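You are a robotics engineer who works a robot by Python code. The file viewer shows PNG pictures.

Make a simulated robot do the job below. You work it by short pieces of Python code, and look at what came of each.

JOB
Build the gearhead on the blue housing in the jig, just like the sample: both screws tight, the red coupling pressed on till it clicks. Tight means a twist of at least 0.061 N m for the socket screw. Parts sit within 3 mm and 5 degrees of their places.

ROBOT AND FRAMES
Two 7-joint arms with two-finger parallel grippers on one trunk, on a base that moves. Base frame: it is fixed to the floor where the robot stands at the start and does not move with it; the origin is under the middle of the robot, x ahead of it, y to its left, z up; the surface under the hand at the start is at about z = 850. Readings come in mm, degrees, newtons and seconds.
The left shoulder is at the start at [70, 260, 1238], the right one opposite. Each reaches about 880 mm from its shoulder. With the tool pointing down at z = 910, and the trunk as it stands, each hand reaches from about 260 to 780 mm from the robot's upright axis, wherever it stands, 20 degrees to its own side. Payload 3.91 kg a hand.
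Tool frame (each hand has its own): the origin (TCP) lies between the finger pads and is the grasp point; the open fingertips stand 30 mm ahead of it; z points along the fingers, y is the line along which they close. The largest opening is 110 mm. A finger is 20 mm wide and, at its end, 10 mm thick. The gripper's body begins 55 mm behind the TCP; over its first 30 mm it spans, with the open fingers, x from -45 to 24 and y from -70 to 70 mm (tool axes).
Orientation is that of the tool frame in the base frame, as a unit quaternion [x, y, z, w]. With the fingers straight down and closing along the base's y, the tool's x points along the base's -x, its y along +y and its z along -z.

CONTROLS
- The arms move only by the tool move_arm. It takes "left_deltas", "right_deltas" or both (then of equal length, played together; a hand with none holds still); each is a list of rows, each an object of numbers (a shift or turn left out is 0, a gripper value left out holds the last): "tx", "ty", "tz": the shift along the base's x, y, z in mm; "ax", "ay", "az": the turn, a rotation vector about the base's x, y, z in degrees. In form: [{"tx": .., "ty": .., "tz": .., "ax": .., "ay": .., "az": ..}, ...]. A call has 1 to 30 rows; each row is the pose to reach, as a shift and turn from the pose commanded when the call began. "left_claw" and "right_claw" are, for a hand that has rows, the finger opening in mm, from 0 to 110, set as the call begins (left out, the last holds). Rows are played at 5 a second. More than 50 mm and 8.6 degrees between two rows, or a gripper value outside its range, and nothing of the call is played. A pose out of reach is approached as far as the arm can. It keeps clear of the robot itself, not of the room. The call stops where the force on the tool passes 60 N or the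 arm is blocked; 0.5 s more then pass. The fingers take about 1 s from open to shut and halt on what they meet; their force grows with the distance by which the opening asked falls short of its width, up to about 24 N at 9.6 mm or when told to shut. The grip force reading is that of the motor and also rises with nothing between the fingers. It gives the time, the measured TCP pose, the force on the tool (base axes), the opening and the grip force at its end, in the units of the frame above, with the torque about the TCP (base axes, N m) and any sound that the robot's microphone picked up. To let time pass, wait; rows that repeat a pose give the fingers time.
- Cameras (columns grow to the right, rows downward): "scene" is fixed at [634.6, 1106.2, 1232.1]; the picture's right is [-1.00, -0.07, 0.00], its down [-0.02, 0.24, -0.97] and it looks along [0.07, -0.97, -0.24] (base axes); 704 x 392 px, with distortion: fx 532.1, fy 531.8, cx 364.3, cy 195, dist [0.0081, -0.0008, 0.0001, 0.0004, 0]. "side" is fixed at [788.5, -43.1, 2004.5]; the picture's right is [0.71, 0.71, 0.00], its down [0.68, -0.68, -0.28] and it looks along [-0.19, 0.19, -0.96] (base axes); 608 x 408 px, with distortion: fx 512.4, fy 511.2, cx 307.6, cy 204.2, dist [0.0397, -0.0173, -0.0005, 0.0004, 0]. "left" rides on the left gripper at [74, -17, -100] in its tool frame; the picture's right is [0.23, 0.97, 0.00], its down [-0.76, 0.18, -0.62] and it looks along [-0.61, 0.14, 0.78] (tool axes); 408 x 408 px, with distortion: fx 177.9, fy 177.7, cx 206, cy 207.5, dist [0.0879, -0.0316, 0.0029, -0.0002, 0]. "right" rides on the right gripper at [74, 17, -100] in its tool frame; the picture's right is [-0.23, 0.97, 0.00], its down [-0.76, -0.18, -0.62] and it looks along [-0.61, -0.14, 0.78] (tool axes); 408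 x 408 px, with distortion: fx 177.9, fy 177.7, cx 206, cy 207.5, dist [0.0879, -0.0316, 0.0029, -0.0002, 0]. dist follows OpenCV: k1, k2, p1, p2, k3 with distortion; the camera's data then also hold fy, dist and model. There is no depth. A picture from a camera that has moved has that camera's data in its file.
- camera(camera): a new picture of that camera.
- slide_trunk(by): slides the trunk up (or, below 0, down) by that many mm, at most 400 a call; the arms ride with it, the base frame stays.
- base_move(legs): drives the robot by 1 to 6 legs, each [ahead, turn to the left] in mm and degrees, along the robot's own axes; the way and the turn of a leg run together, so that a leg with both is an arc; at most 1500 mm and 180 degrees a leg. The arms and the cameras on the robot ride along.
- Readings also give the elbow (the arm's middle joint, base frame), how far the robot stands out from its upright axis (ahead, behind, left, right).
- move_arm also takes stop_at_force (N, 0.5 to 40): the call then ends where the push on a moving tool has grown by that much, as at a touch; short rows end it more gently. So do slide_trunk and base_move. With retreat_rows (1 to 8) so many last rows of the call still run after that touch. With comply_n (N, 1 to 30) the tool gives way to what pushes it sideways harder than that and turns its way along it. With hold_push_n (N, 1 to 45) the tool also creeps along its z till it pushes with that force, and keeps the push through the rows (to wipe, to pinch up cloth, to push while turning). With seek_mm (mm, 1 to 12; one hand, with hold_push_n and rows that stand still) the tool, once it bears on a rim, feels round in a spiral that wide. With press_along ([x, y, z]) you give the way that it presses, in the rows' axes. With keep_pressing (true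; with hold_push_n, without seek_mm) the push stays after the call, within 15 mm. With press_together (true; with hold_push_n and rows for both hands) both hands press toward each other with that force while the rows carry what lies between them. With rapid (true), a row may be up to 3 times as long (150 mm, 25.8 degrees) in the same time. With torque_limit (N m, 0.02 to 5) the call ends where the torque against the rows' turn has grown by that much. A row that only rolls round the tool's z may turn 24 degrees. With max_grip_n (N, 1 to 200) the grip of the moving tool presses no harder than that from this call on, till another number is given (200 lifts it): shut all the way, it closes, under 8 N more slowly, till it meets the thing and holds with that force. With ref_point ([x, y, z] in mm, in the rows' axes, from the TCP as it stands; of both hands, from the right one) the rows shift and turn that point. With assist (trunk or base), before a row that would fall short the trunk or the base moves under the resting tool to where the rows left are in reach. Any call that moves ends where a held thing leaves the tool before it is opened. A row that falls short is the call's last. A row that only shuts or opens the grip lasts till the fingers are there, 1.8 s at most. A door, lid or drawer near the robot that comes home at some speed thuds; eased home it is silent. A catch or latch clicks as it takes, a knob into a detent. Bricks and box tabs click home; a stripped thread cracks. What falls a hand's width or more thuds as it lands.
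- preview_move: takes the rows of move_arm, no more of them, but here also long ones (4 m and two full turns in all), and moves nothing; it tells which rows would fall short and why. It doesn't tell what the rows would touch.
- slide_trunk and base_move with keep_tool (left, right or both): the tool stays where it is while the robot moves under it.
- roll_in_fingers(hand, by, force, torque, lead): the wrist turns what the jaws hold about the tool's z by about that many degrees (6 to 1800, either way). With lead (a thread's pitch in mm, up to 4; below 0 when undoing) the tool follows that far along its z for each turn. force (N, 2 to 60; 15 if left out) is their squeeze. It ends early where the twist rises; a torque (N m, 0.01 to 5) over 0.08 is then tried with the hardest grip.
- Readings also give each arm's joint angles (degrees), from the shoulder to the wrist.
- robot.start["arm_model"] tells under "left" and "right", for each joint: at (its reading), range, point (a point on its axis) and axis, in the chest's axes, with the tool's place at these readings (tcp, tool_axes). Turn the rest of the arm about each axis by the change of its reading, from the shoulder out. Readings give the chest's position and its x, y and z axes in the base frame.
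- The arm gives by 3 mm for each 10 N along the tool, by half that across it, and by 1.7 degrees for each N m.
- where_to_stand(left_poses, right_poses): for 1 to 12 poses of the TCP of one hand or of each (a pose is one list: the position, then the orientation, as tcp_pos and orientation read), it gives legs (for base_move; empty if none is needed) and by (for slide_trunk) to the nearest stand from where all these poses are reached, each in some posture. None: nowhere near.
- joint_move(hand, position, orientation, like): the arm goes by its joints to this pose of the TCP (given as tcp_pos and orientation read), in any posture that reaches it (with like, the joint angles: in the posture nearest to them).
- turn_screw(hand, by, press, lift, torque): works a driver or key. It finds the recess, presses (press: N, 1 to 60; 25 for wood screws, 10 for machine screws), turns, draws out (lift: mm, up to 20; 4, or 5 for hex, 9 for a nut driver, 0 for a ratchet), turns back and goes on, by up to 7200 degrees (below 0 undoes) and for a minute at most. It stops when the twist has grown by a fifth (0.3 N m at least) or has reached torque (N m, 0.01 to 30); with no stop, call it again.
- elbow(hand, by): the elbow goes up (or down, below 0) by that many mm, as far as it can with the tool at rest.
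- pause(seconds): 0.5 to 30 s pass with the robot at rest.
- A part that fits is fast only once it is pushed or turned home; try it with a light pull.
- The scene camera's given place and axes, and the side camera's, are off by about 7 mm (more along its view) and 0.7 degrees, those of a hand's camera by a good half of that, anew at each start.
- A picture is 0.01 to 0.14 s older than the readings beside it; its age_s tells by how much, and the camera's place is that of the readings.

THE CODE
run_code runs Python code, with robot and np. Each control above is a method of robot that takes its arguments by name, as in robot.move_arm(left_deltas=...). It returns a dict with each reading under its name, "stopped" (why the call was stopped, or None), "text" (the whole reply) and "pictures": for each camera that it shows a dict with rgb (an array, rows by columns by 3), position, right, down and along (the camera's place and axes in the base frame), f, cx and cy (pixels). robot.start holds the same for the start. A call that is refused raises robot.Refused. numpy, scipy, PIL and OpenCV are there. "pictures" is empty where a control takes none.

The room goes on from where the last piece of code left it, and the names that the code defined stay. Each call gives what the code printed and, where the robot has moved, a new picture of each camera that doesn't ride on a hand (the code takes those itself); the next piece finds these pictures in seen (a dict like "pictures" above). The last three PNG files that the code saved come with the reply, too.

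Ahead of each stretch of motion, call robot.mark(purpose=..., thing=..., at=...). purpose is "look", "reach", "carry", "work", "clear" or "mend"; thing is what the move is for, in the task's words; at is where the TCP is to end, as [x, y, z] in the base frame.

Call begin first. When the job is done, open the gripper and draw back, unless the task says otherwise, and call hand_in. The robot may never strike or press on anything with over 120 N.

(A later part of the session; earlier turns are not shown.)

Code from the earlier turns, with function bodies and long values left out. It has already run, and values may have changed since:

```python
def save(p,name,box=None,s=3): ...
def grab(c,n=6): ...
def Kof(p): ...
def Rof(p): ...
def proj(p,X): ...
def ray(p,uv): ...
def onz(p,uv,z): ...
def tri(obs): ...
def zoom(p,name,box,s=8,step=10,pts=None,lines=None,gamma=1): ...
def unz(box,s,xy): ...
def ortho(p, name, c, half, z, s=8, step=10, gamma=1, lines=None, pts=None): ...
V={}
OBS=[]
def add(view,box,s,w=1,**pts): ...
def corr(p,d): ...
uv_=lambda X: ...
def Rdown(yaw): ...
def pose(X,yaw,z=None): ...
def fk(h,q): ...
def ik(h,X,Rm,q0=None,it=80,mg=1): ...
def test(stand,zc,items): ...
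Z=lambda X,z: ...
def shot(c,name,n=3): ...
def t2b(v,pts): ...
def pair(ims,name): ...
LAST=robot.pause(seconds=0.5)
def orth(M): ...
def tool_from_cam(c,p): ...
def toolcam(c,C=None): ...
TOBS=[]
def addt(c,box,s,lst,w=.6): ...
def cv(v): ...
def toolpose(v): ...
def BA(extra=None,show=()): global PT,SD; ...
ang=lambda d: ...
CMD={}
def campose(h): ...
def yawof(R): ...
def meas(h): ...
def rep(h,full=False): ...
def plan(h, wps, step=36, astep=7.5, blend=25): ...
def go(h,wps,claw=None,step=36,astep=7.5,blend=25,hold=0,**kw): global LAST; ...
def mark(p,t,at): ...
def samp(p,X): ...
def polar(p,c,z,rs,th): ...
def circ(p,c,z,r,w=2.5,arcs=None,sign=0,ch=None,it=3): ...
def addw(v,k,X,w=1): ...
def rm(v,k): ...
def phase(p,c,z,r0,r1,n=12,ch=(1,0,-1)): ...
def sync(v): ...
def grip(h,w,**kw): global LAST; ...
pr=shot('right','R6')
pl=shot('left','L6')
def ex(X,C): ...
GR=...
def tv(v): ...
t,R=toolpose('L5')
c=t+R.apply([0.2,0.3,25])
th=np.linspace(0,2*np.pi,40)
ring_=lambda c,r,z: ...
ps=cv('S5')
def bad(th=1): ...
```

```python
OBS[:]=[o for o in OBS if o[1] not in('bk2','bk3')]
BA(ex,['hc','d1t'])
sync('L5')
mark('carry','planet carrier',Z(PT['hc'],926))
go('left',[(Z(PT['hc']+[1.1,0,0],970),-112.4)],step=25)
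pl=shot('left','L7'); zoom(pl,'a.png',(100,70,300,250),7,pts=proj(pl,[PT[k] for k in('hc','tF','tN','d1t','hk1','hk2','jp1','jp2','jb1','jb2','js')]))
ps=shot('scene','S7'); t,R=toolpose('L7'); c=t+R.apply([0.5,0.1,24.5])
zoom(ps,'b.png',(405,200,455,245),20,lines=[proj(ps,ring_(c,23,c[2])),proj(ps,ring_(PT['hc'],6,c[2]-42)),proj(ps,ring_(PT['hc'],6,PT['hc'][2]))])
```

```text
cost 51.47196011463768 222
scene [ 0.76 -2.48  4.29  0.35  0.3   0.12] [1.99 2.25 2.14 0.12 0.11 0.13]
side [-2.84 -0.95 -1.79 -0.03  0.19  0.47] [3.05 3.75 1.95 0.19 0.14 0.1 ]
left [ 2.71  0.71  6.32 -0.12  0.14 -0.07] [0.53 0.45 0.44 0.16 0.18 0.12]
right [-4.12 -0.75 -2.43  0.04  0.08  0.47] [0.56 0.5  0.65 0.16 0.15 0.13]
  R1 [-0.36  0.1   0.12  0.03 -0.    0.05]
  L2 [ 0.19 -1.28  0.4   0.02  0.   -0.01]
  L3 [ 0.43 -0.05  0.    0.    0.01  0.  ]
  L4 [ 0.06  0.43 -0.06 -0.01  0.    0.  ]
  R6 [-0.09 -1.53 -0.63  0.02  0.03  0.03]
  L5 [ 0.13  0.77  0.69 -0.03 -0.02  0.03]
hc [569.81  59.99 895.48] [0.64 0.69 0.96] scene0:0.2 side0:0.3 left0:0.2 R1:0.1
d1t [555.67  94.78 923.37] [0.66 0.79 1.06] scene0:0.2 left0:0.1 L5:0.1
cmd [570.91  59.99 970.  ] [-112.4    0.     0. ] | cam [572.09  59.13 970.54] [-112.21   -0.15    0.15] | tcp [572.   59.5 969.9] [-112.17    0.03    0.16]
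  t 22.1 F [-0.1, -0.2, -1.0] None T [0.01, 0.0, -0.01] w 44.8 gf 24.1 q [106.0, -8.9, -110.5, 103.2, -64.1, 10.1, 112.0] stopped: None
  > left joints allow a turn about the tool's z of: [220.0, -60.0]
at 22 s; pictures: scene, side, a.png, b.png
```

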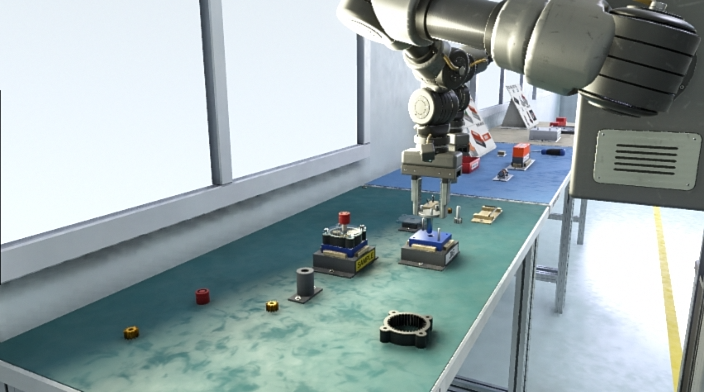

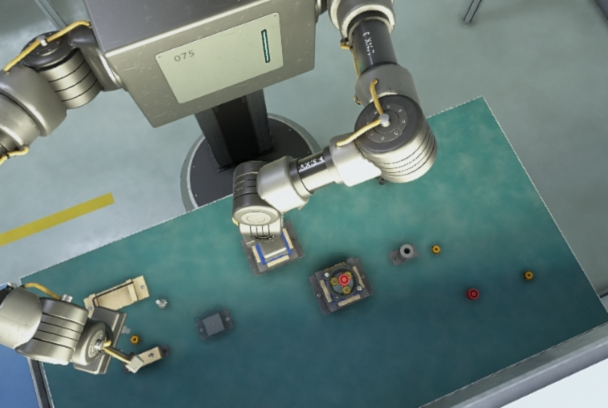

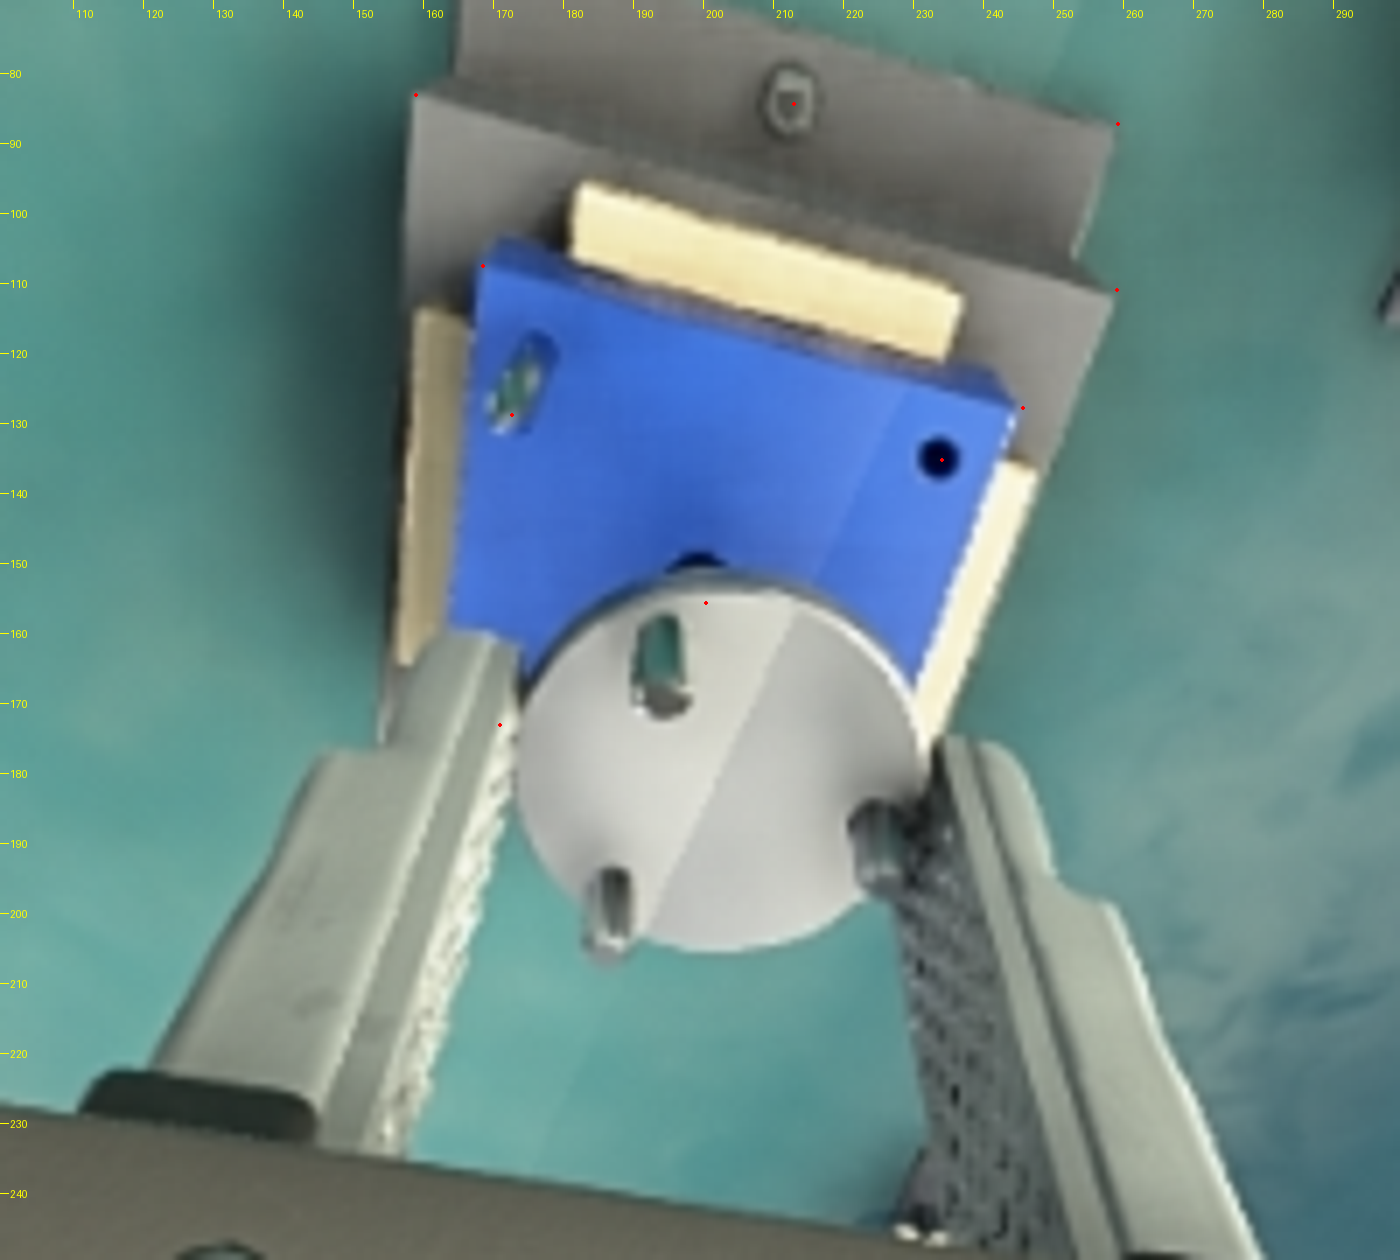

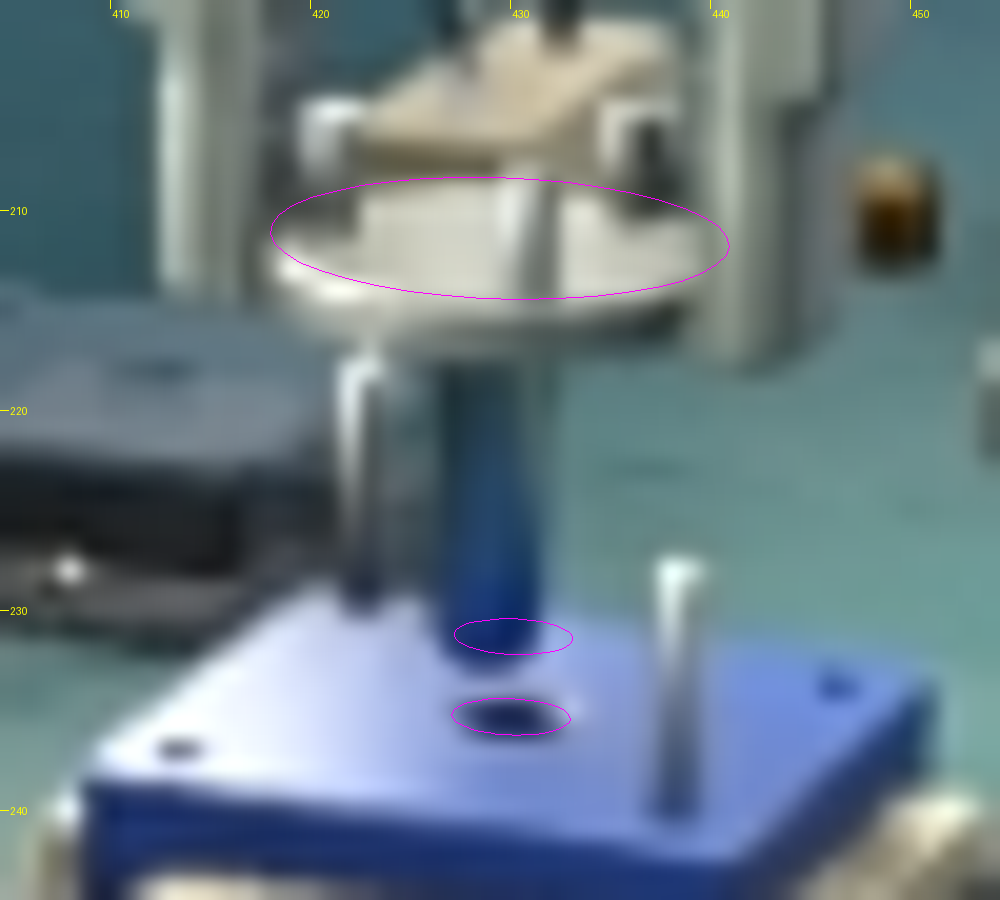

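```python
add('L7',(100,70),7,jp2=(1116,126),hk1=(480,264),hk2=(1018,407),d1t=(508,416),js=(791,101),jb1=(415,93),jb2=(1117,293))
X,r_,e=circ(pl,PT['tF'],PT['tF'][2],2.8,1.5,sign=1); print(X,r_,e); addw('L7','tF',X,2)
BA(ex,['hc','tF','d1t']); sync('L7'); print(CMD['left'][0])
HC=PT['hc'].copy(); R=CMD['left'][1]; tgt=HC-Z(R.apply([0.5,0.1,45]),0)
go('left',[(Z(tgt,967),None)])
pl=shot('left','L8'); X,r_,e=circ(pl,PT['tF'],PT['tF'][2],2.8,2,sign=1); t,R=toolpose('L8'); print('tcp by tF',t-(X-PT['tF']),tgt)
ps=shot('scene','S8')
zoom(ps,'b.png',(405,200,455,245),20,lines=[proj(ps,ring_(PT['hc'],6,905)),proj(ps,ring_(PT['hc'],6,PT['hc'][2]))])
```

```text
[603.38  74.29 895.48] 2.5009933327787532 0.1419359896979937
cost 53.318024504336975 238
scene [ 0.71 -2.28  4.12  0.36  0.31  0.13] [1.97 2.22 2.11 0.12 0.1  0.13]
side [-2.96 -1.14 -1.86 -0.03  0.2   0.48] [3.03 3.75 1.93 0.19 0.14 0.1 ]
left [ 2.76  0.67  6.29 -0.14  0.13 -0.09] [0.52 0.43 0.44 0.16 0.18 0.11]
right [-4.06 -0.76 -2.39  0.03  0.07  0.47] [0.56 0.5  0.64 0.15 0.15 0.13]
  L2 [ 0.18 -1.29  0.39  0.02  0.   -0.01]
  L3 [ 0.41 -0.05  0.    0.    0.01  0.  ]
  L4 [ 0.05  0.43 -0.06 -0.01  0.    0.  ]
  R6 [-0.11 -1.42 -0.54  0.02  0.03  0.03]
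  L5 [ 0.18  0.89  0.5  -0.04 -0.03  0.06]
  L7 [ 0.29  0.07  0.09 -0.    0.02 -0.04]
hc [569.67  60.02 895.42] [0.57 0.63 0.9 ] scene0:0.2 side0:0.3 left0:0.2 R1:0.1
tF [603.66  74.1  895.41] [0.56 0.64 0.9 ] scene0:0.2 side0:0.1 left0:0.1 R1:0.0 L7:0.0
d1t [555.51  94.6  923.18] [0.59 0.65 0.97] scene0:0.3 left0:0.0 L5:0.1 L7:0.1
[572.4   58.96 970.52]
cmd [569.32  59.71 967.  ] [-112.17   -0.1     0.14] | cam [568.59  59.75 966.98] [-112.26   -0.25    0.22] | tcp [569.5  59.7 967.4] [-112.17    0.03    0.16]
  t 22.7 F [-0.9, 0.6, -0.9] None T [-0.03, 0.04, -0.01] w 44.8 gf 24.3 q [105.7, -9.1, -110.5, 103.6, -64.1, 9.6, 112.5] stopped: None
  > left joints allow a turn about the tool's z of: [220.0, -60.0]
tcp by tF [569.21  59.22 966.98] [569.32  59.71 895.42]
at 23 s; pictures: scene, side, b.png
```

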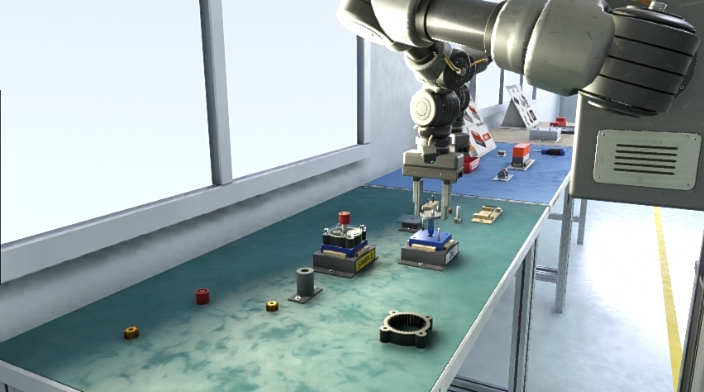

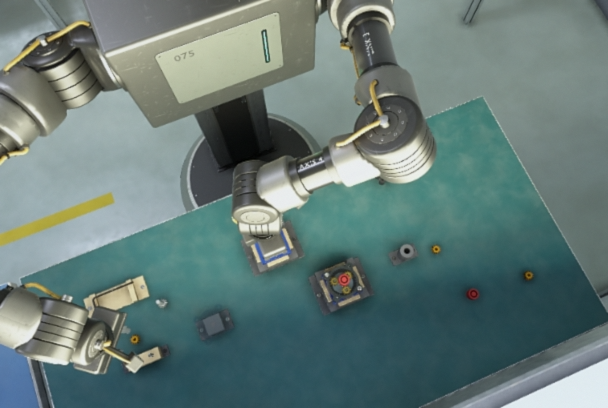

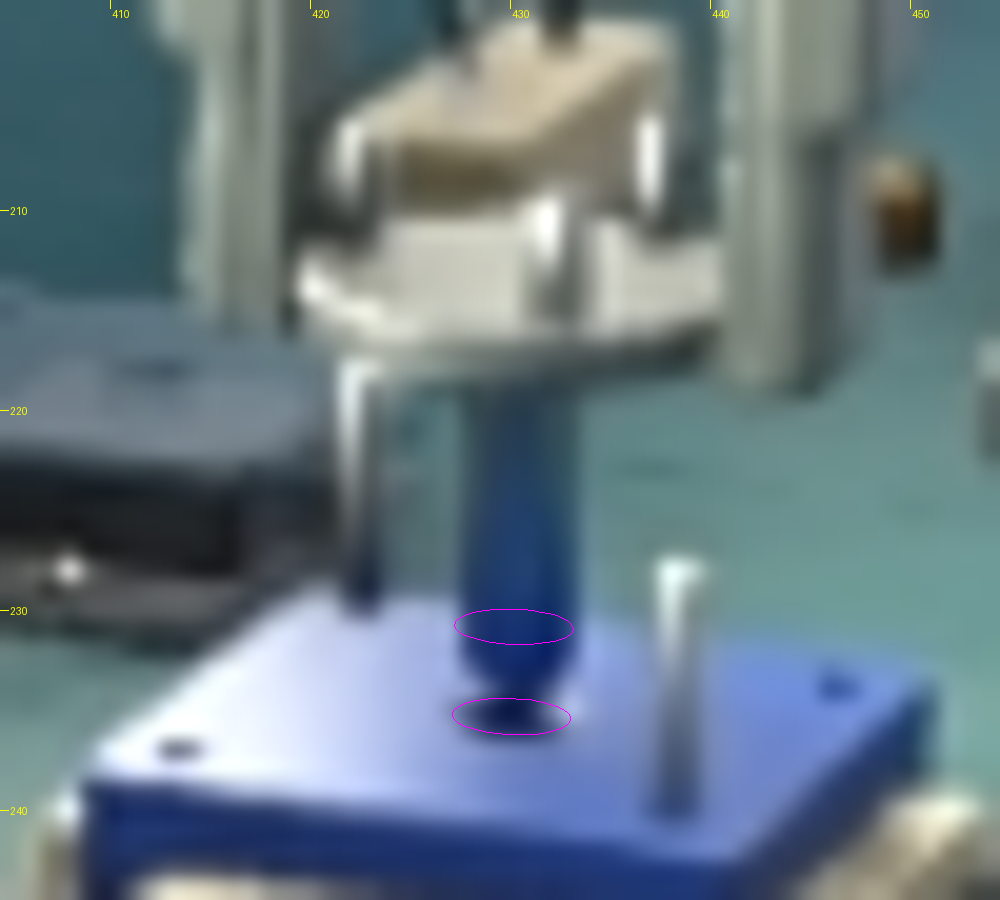

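```python
def rel(h,d,**kw): return go(h,[(CMD[h][0]+np.array(d,float),None)],**kw)
rel('left',[0.3,0.4,-43],step=4,stop_at_force=5)
pl=shot('left','L9'); zoom(pl,'a.png',(100,70,300,250),7,pts=proj(pl,[PT[k] for k in('hc','tF','tN','d1t','hk1','hk2','jp1','jp2','jb1','jb2','js')]))
ps=shot('scene','S9'); zoom(ps,'b.png',(400,200,460,255),16)
```

```text
cmd [569.62  60.11 924.  ] [-112.17   -0.1     0.14] | cam [568.63  59.28 929.29] [-112.28    0.14   -0.08] | tcp [569.5  59.7 928. ] [-112.27    0.25    0.03]
  t 25.7 F [1.2, -0.6, -0.6] None T [-0.04, -0.07, -0.04] w 44.8 gf 24.0 q [101.9, -10.4, -114.4, 101.5, -62.0, 6.6, 111.3] stopped: stopped in row 12 (left hand): the force on the tool changed by as much as was asked; the commanded pose now lies on the row's line, as far along as the tool got
  > left joints allow a turn about the tool's z of: [200.0, -60.0]
  > stopped in row 12 (left hand): the force on the tool changed by as much as was asked; the commanded pose now lies on the row's line, as far along as the tool got
at 26 s; pictures: scene, side, a.png, b.png
```

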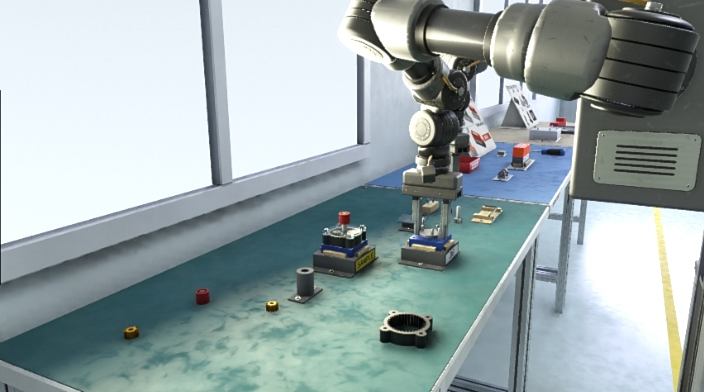

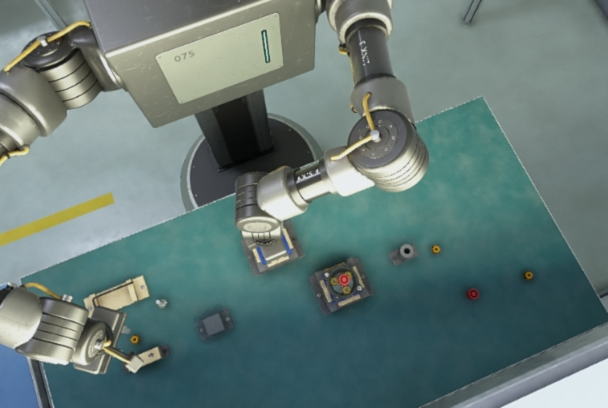

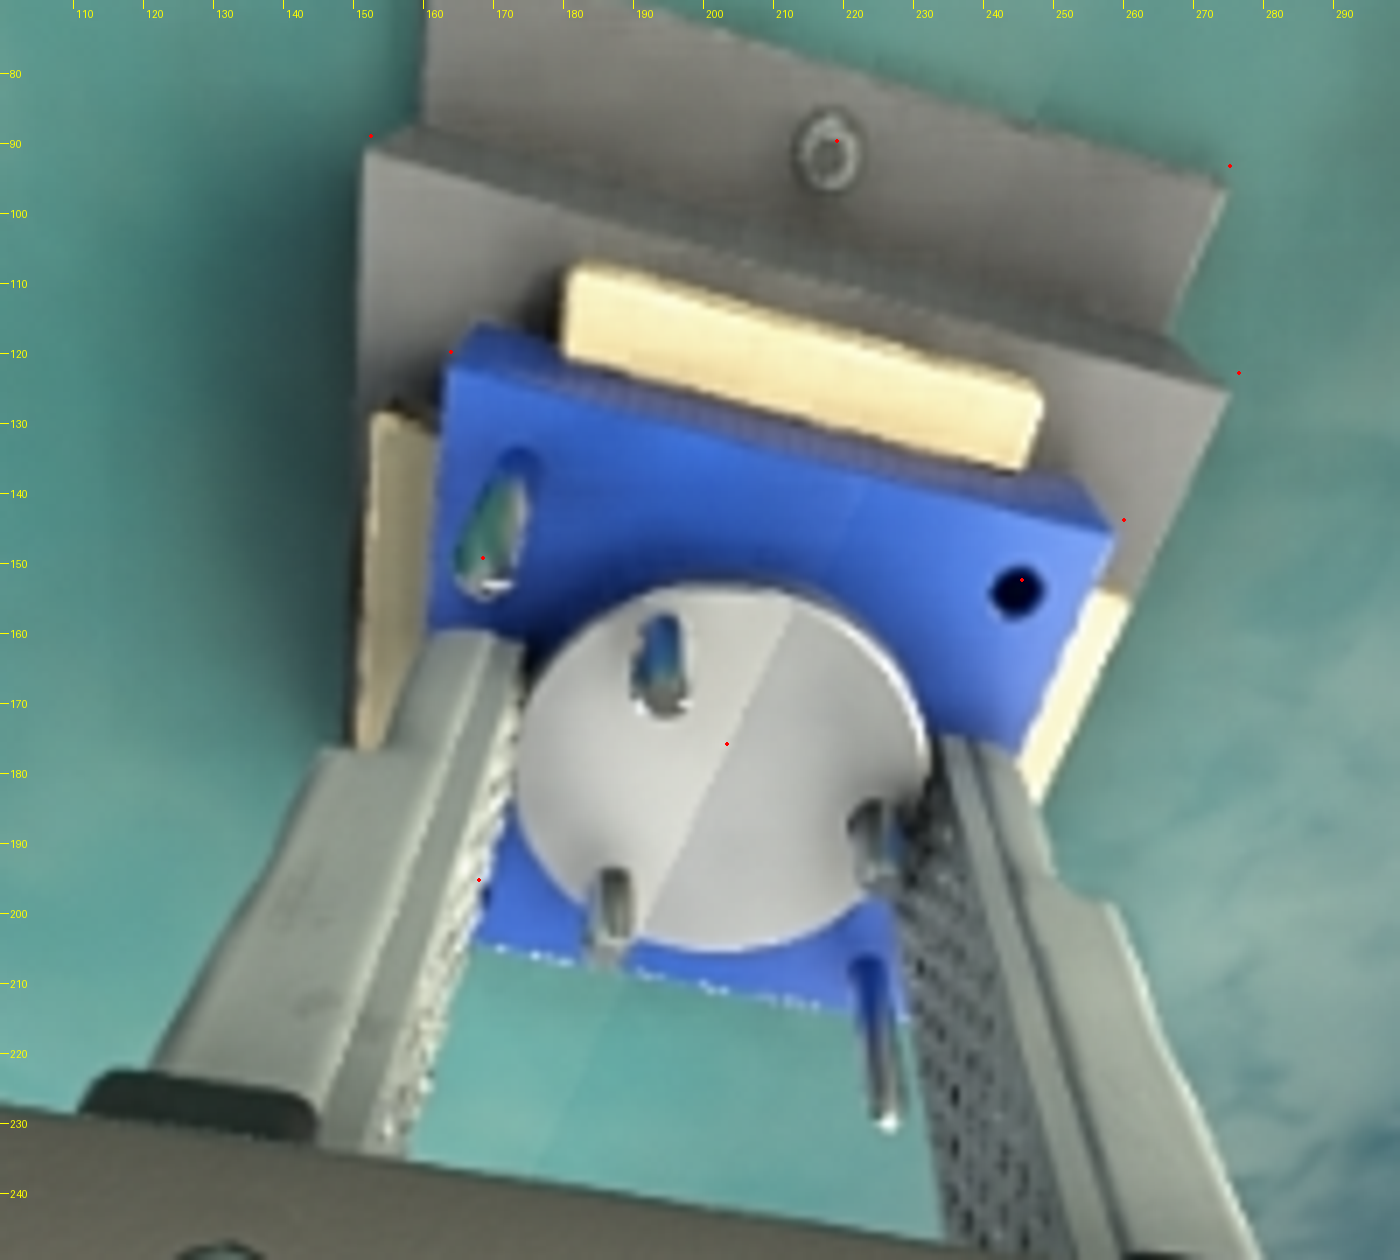

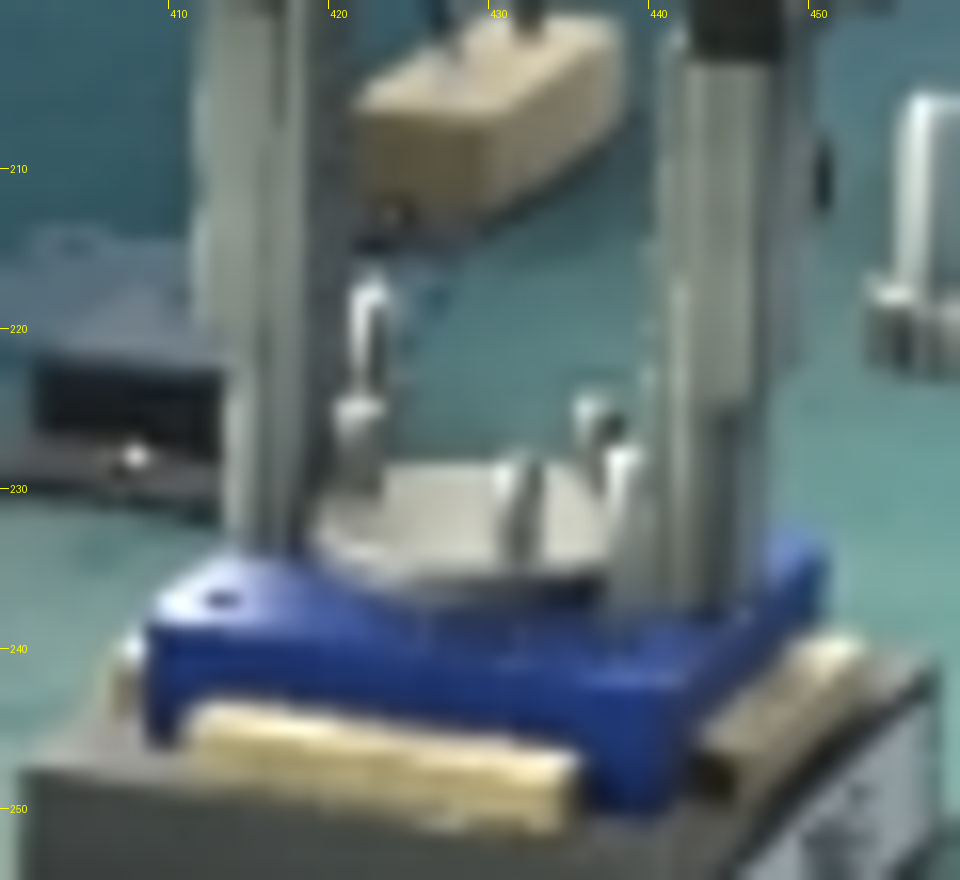

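```python
add('L9',(100,70),7,jp2=(1229,186),hk1=(446,369),hk2=(1117,536),d1t=(485,574),d2t=(889,1120),js=(829,155),jb1=(364,149),jb2=(1232,393))
add('scene0',(390,185),12,d2t=(398,390)); add('L7',(100,70),7,d2t=(921,1226),w=.5)
X,r_,e=circ(pl,PT['tF']+[-1,-1,0],PT['tF'][2],2.6,1.5,sign=1); print(X,r_,e); addw('L9','tF',X,2)
BA(ex,['hc','tF','d1t','d2t','rA','rB','rC','rD']); sync('L9'); print(CMD['left'][0])
def go(h,wps,claw=None,step=36,astep=7.5,blend=25,hold=0,pre=0,check=True,**kw):
    global LAST
    rows,end=plan(h,wps,step,astep,blend); rows=[{}]*pre+rows+[rows[-1]]*hold
    a={h+'_deltas':rows}
    if check and np.linalg.norm(end[0]-CMD[h][0])>60:
        t=robot.preview_move(**a)['text']
        if not t.startswith('every row is in reach'): raise Exception(t)
    if claw is not None: a[h+'_claw']=claw
    before=np.array(LAST[h+'_tcp_pos']); c0=CMD[h][0]
    LAST=robot.move_arm(**a,**kw); CMD[h]=end
    if LAST['stopped'] or 'hold_push_n' in kw:
        t,R,t2,R2=meas(h); CMD[h]=[(t+2*t2)/3,R]
    rep(h); return LAST
RC=np.mean([PT[k] for k in('rA','rB','rC','rD')],0)
mark('clear','planet carrier',Z(PT['hc'],975))
rel('left',[0,0,45],claw=84,pre=2,step=28)
pl=shot('left','L10'); zoom(pl,'b.png',(130,50,280,220),7,pts=proj(pl,[PT[k] for k in('hc','tF','tN','d1t','d2t','hk1','hk2','jp1','jp2','jb1','jb2','js')]))
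mark('reach','ring gear',Z(RC,886))
go('left',[([640,200,985],-108),(Z(RC,935),-102.7)],blend=50)
pl=shot('left','L11'); zoom(pl,'a.png',(120,90,290,230),8,pts=proj(pl,[PT[k] for k in('rA','rB','rC','rD')]))
```

```text
[603.19  72.81 895.41] 2.725368239044608 0.06119515606493309
cost 251.55132476795814 257
scene [ 0.76 -2.34  4.13  0.35  0.31  0.13] [1.96 2.19 2.09 0.12 0.1  0.13]
side [-3.47 -0.94 -2.02 -0.03  0.21  0.48] [3.04 3.74 1.92 0.19 0.14 0.09]
left [ 2.8   0.53  6.23 -0.2   0.12 -0.12] [0.52 0.43 0.43 0.16 0.18 0.11]
right [-4.02 -0.81 -2.27  0.03  0.06  0.47] [0.56 0.5  0.63 0.15 0.15 0.12]
  L3 [ 0.35  0.06  0.02 -0.    0.01  0.  ]
  L4 [ 0.01  0.57  0.03 -0.02  0.    0.  ]
  R6 [ 0.21 -1.37 -0.37  0.02  0.04  0.03]
  L5 [ 0.3   1.23  0.35 -0.05 -0.05  0.08]
  L7 [ 0.37  0.43  0.24  0.01 -0.03  0.01]
  L9 [ 0.22 -0.84 -0.51 -0.02  0.11 -0.08]
hc [569.6   59.61 895.21] [0.53 0.6  0.86] scene0:0.2 side0:0.3 left0:0.3 R1:0.1
tF [603.69  73.67 895.21] [0.52 0.61 0.85] scene0:0.1 side0:0.1 left0:0.1 R1:0.1 L7:0.1 L9:0.1
d1t [555.51  94.11 922.86] [0.55 0.61 0.93] scene0:0.2 left0:0.1 L5:0.3 L7:0.3 L9:0.4
d2t [583.81  25.42 924.29] [0.59 1.58 1.34] L9:0.6 scene0:0.2 L7:47.7
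rA [640.02 353.9  867.12] [0.71 0.81 1.01] scene0:0.1 side0:0.1 left0:0.0
rB [589.38 365.98 867.08] [0.71 0.83 1.02] scene0:0.2 side0:0.1 left0:0.1
rC [601.04 416.79 867.11] [0.76 0.9  1.02] scene0:0.0 side0:0.1 left0:0.1
rD [651.84 404.96 867.13] [0.75 0.87 1.02] scene0:0.1 side0:0.0 left0:0.0
[569.22  60.13 929.2 ]
cmd [569.22  60.13 974.2 ] [-112.18    0.17   -0.02] | cam [567.79  60.78 974.54] [-112.32    0.27   -0.06] | tcp [567.6  60.  973.6] [-112.27    0.16   -0.03]
  t 27.5 F [0.3, 0.1, -0.4] None T [0.0, -0.01, 0.02] w 83.6 gf 0.0 q [106.7, -9.0, -109.9, 103.9, -64.5, 10.9, 112.8] stopped: None
  > left joints allow a turn about the tool's z of: [230.0, -60.0]
cmd [620.57 385.41 935.  ] [-102.7    0.     0. ] | cam [621.37 382.71 934.92] [-102.84   -0.24    0.05] | tcp [620.7 383.3 932.8] [-102.75   -0.16    0.02]
  t 30.9 F [-0.7, 0.0, -0.5] None T [0.01, 0.03, -0.02] w 83.6 gf 0.1 q [116.5, 30.0, -146.5, 143.8, -44.9, -16.0, 105.1] stopped: None
  > left joints allow a turn about the tool's z of: [270.0, -60.0]
at 31 s; pictures: scene, side, b.png, a.png
```

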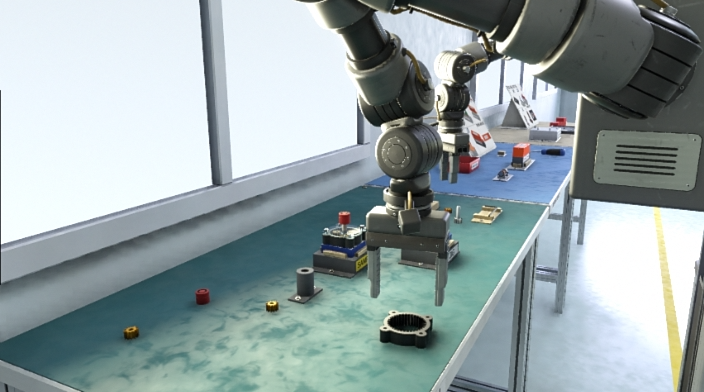

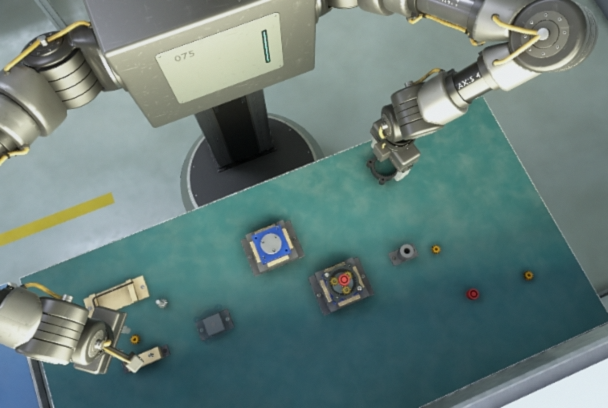

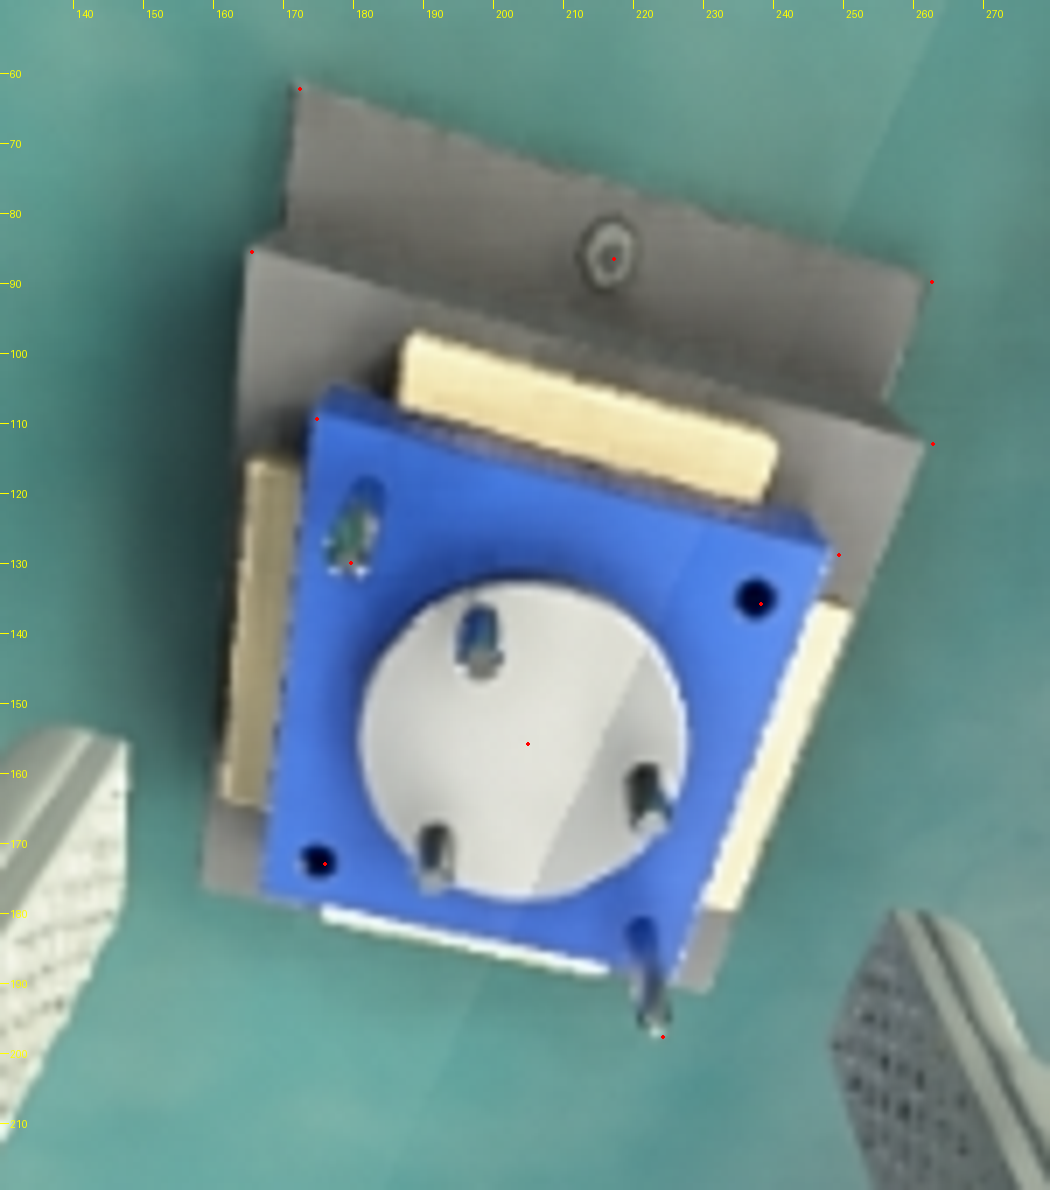

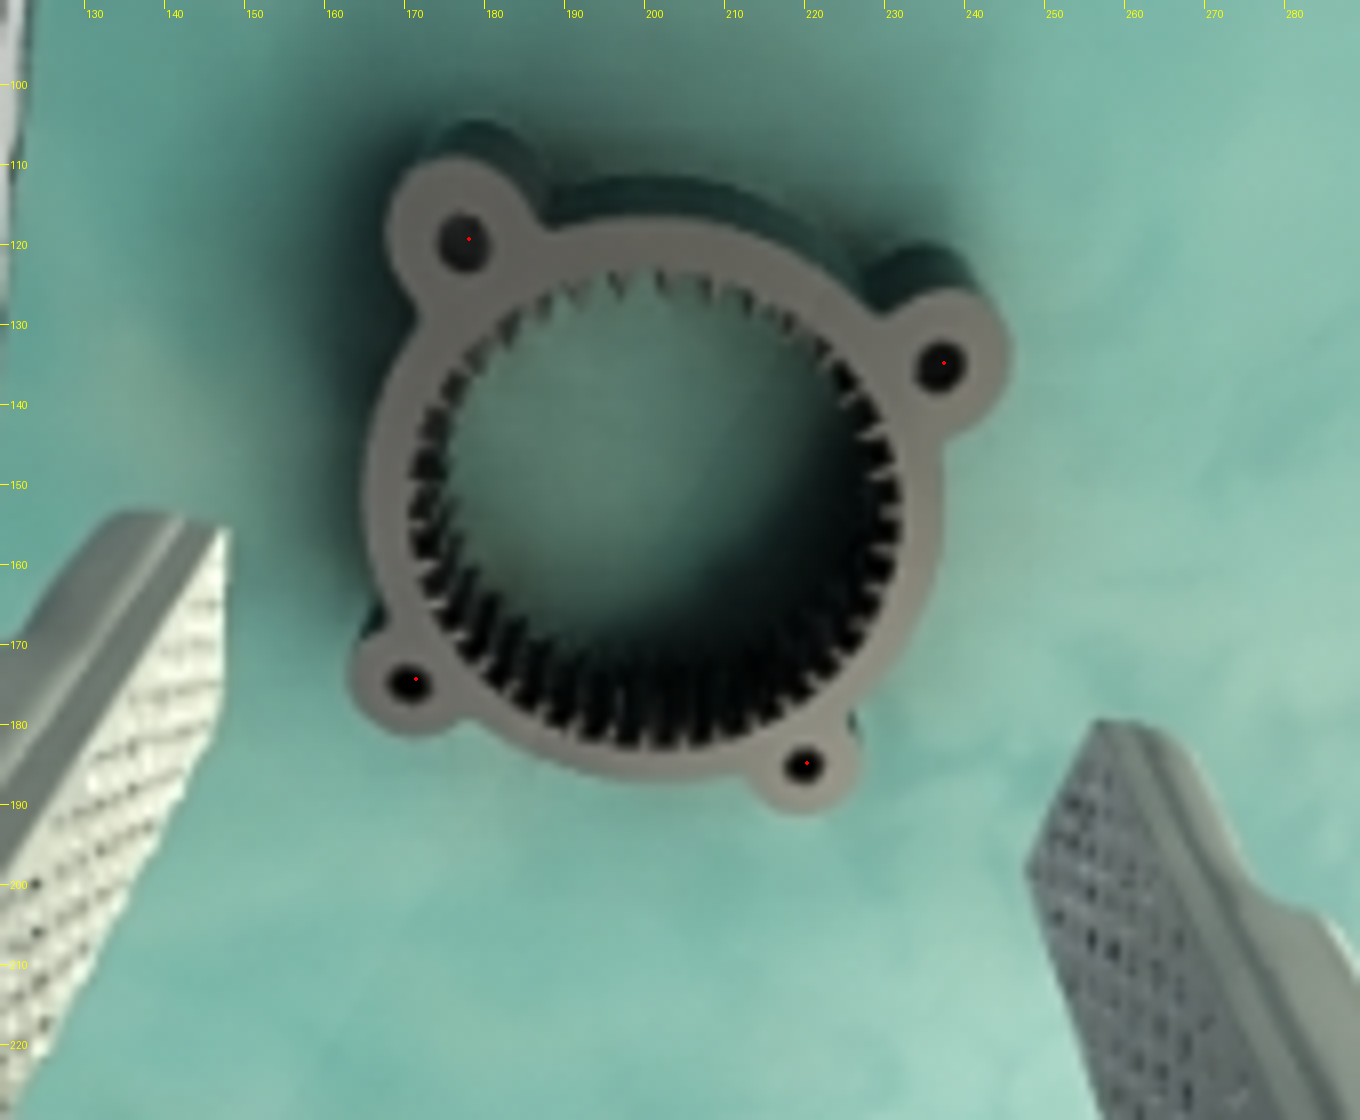

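```python
rm('L7','d2t')
def autopt(v,k,r,w=1.6,sign=1,wt=2,guess=None,**kw):
    g=PT[k] if guess is None else guess
    X,r_,e=circ(cv(v),g,g[2],r,w,sign=sign,**kw); print(v,k,X,'r %.2f e %.2f'%(r_,e)); rm(v,k); addw(v,k,X,wt); return X
for k in('rA','rB','rC','rD'): autopt('L11',k,2.8)
for k in('tF','tN'): autopt('L10',k,2.6)
add('L10',(130,50),7,jp1=(296,79),jp2=(927,279),hk1=(312,413),hk2=(833,551),d1t=(347,563),js=(609,254),jb1=(248,247),jb2=(929,445),d2t=(657,1027))
addt('left',(120,90),8,[((10,-41.8,30),(230,527)),((10,41.8,30),(1095,719)),((-10,41.8,30),(1023,872))])
addt('left',(130,50),7,[((-10,-41.8,30),(123,910))])
BA(ex,['hc','tF','tN','d1t','d2t','rA','rB','rC','rD']); 
RC=np.mean([PT[k] for k in('rA','rB','rC','rD')],0); pl=cv('L11')
ra=np.mean([ang(PT[k]-RC)%90 for k in('rA','rB','rC','rD')]); print(RC,ra,[np.linalg.norm(PT[k]-RC) for k in('rA','rB','rC','rD')],'housing',ang(PT['tF']-PT['tN']),ang(PT['d1t']-PT['d2t']))
print('teeth',phase(pl,RC,RC[2],27,28.5,36,(1,0,0)), toolpose('L11')[0])
for z in(899,900,901): print(circ(cv('L10'),PT['hc'],z,23))
ortho(pl,'a.png',RC,48,RC[2],10)
```

```text
L11 rA [639.72 353.42 867.12] r 2.60 e 0.05
L11 rB [588.57 365.12 867.08] r 2.66 e 0.05
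L11 rC [600.49 416.3  867.11] r 2.72 e 0.05
L11 rD [651.6  404.49 867.13] r 2.67 e 0.05
L10 tF [603.04  74.47 895.21] r 2.49 e 0.15
L10 tN [534.69  46.1  895.16] r 2.62 e 0.09
cost 72.63157369359703 293
scene [ 0.48 -2.46  4.27  0.35  0.34  0.12] [1.83 2.02 1.91 0.11 0.1  0.12]
side [-2.93 -1.45 -1.79 -0.04  0.19  0.49] [2.99 3.72 1.78 0.18 0.14 0.09]
left [ 2.71  0.49  6.59 -0.15  0.16 -0.11] [0.48 0.4  0.37 0.15 0.17 0.1 ]
right [-4.01 -0.77 -2.36  0.04  0.05  0.48] [0.55 0.5  0.63 0.15 0.15 0.12]
  R6 [-0.08 -1.19 -0.38  0.01  0.03  0.03]
  L5 [ 0.22  1.23  0.26 -0.03 -0.08  0.08]
  L7 [ 0.3   0.25  0.15 -0.   -0.03 -0.03]
  L9 [ 0.14 -0.98 -0.14  0.07  0.1  -0.06]
  L11 [ 0.32 -0.43  0.07  0.01  0.01  0.02]
  L10 [ 0.35  0.13 -0.06 -0.06  0.06 -0.03]
hc [569.44  59.95 895.39] [0.47 0.56 0.75] scene0:0.3 side0:0.3 left0:0.3 R1:0.0
tF [603.52  74.09 895.38] [0.46 0.54 0.74] scene0:0.2 side0:0.1 left0:0.2 R1:0.1 L7:0.2 L9:0.1 L10:0.1
tN [535.35  45.82 895.34] [0.53 0.6  0.74] scene0:0.2 side0:0.1 R1:0.1 L10:0.0
d1t [555.52  94.19 922.75] [0.49 0.55 0.84] scene0:0.2 left0:0.1 L5:0.3 L7:0.4 L9:0.5 L10:0.5
d2t [583.57  27.24 924.62] [0.51 1.02 1.06] L9:0.1 scene0:0.2 L10:0.1
rA [640.03 354.22 867.35] [0.59 0.67 0.87] scene0:0.1 side0:0.0 left0:0.1 L11:0.0
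rB [589.23 365.95 867.33] [0.6  0.67 0.87] scene0:0.2 side0:0.1 left0:0.0 L11:0.0
rC [601.02 416.78 867.35] [0.62 0.67 0.87] scene0:0.0 side0:0.1 left0:0.1 L11:0.0
rD [651.84 405.02 867.37] [0.62 0.66 0.87] scene0:0.1 side0:0.1 left0:0.0 L11:0.0
[620.53 385.49 867.35] 31.955598660042245 [np.float64(36.850807766859425), np.float64(36.904327827954035), np.float64(36.868240566519646), np.float64(36.903442136569)] housing 22.520989795018885 112.72911631693083
teeth (np.float64(-2.8408345130895527), np.float64(24.161881945087497)) [621.71 383.02 934.59]
(array([569.57,  59.34, 899.  ]), np.float64(23.31238190443365), np.float64(0.13240637051515947))
(array([569.64,  59.75, 900.  ]), np.float64(23.17730628408163), np.float64(0.12709053308112317))
(array([569.71,  60.17, 901.  ]), np.float64(23.03504530882532), np.float64(0.13123070736520503))
at 31 s; pictures: a.png
```

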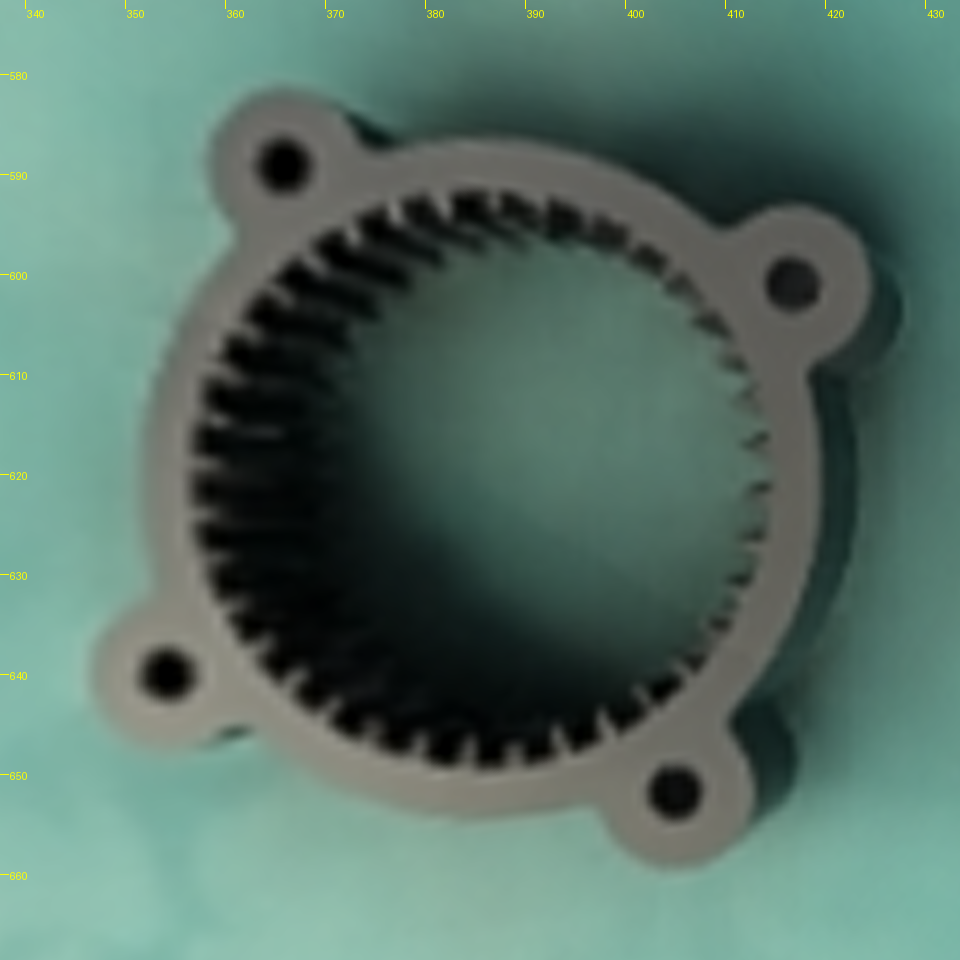

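```python
sync('L11')
go('left',[(Z(RC,884.5),ra-135)],step=25)
pl=shot('left','L12'); H=[circ(pl,PT[k],RC[2],2.8,2.3,sign=1)[0] for k in('rA','rB','rC','rD')]; t,R=toolpose('L12'); off=R.inv().apply(np.mean(H,0)-t); print(off)
assert np.linalg.norm(off[:2])<2.5
grip('left',0)
mark('carry','ring gear',Z(PT['hc'],930))
go('left',[([625,375,935],None),([635,220,975],-108),(Z(PT['hc'],968),-112.45)],blend=30)
pl=shot('left','L13'); zoom(pl,'a.png',(120,50,290,240),7,pts=proj(pl,[PT[k] for k in('hc','tF','tN','d1t','d2t','hk1','hk2','jp1','jp2','jb1','jb2','js')]))
for z in(-16,-17,-18):
    H=np.array([circ(tv('L13'),[a-off[0],b],z,2.8,2.3,sign=0)[0] for a in(-26,26) for b in(-26,26)]); print(z,H.mean(0),np.linalg.norm(H-H.mean(0),axis=1),[round(ang(h-H.mean(0))%90,2) for h in H])
```

```text
cmd [618.56 385.68 899.92] [-102.87   -0.28    0.04] | cam [618.89 384.04 900.17] [-102.87   -0.28    0.04] | tcp [618.4 386.5 899.8] [-102.75   -0.07    0.09]
  t 32.2 F [0.1, -0.1, 0.0] None T [0.0, 0.01, 0.02] w 83.6 gf 0.0 q [106.9, 33.4, -140.6, 141.7, -51.1, -20.6, 104.2] stopped: stopped in row 4 (left hand): the force on the tool passed its limit at 82 N (the readings are from after the stop); the commanded pose is now the measured one
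  > left joints allow a turn about the tool's z of: [280.0, -70.0]
  > stops so far: 1, the hardest at 82 N
  > stopped in row 4 (left hand): the force on the tool passed its limit at 82 N (the readings are from after the stop); the commanded pose is now the measured one
[ 1.27  0.82 32.82]
cmd [618.56 385.68 899.92] [-102.87   -0.28    0.04] | cam [618.77 386.42 899.59] [-102.85   -0.27    0.13] | tcp [617.9 386.1 899.1] [-102.82   -0.25   -0.05]
  t 34.1 F [-1.5, -0.5, 0.0] [-0.03, 0.15, -0.16] T [-0.04, 0.0, -0.01] w 0.0 gf 18.7 q [106.8, 33.7, -140.7, 141.5, -51.1, -20.6, 103.8] stopped: None
  > left joints allow a turn about the tool's z of: [270.0, -70.0]
  > stops so far: 1, the hardest at 82 N
cmd [569.44  59.95 968.  ] [-112.45    0.      0.  ] | cam [569.82  60.96 966.77] [-112.29    0.12   -0.25] | tcp [567.5  61.3 967.5] [-112.27    0.06   -0.1 ]
  t 37.0 F [0.8, 0.4, -0.4] None T [-0.01, 0.01, -0.01] w 0.0 gf 18.7 q [106.9, -9.2, -111.7, 104.0, -62.5, 10.7, 112.8] stopped: None
  > left joints allow a turn about the tool's z of: [220.0, -60.0]
  > stops so far: 1, the hardest at 82 N
-16 [ -0.77  -1.   -16.  ] [37.4  37.5  36.3  37.38] [np.float64(46.43), np.float64(46.5), np.float64(46.57), np.float64(44.59)]
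-17 [ -0.95  -0.25 -17.  ] [38.86 36.81 37.55 38.59] [np.float64(47.06), np.float64(46.34), np.float64(46.78), np.float64(48.16)]
-18 [ -0.21   0.19 -18.  ] [34.69 37.   38.06 34.89] [np.float64(42.91), np.float64(46.85), np.float64(46.48), np.float64(44.68)]
at 37 s; hardest force stop 82 N; pictures: scene, side, a.png
```

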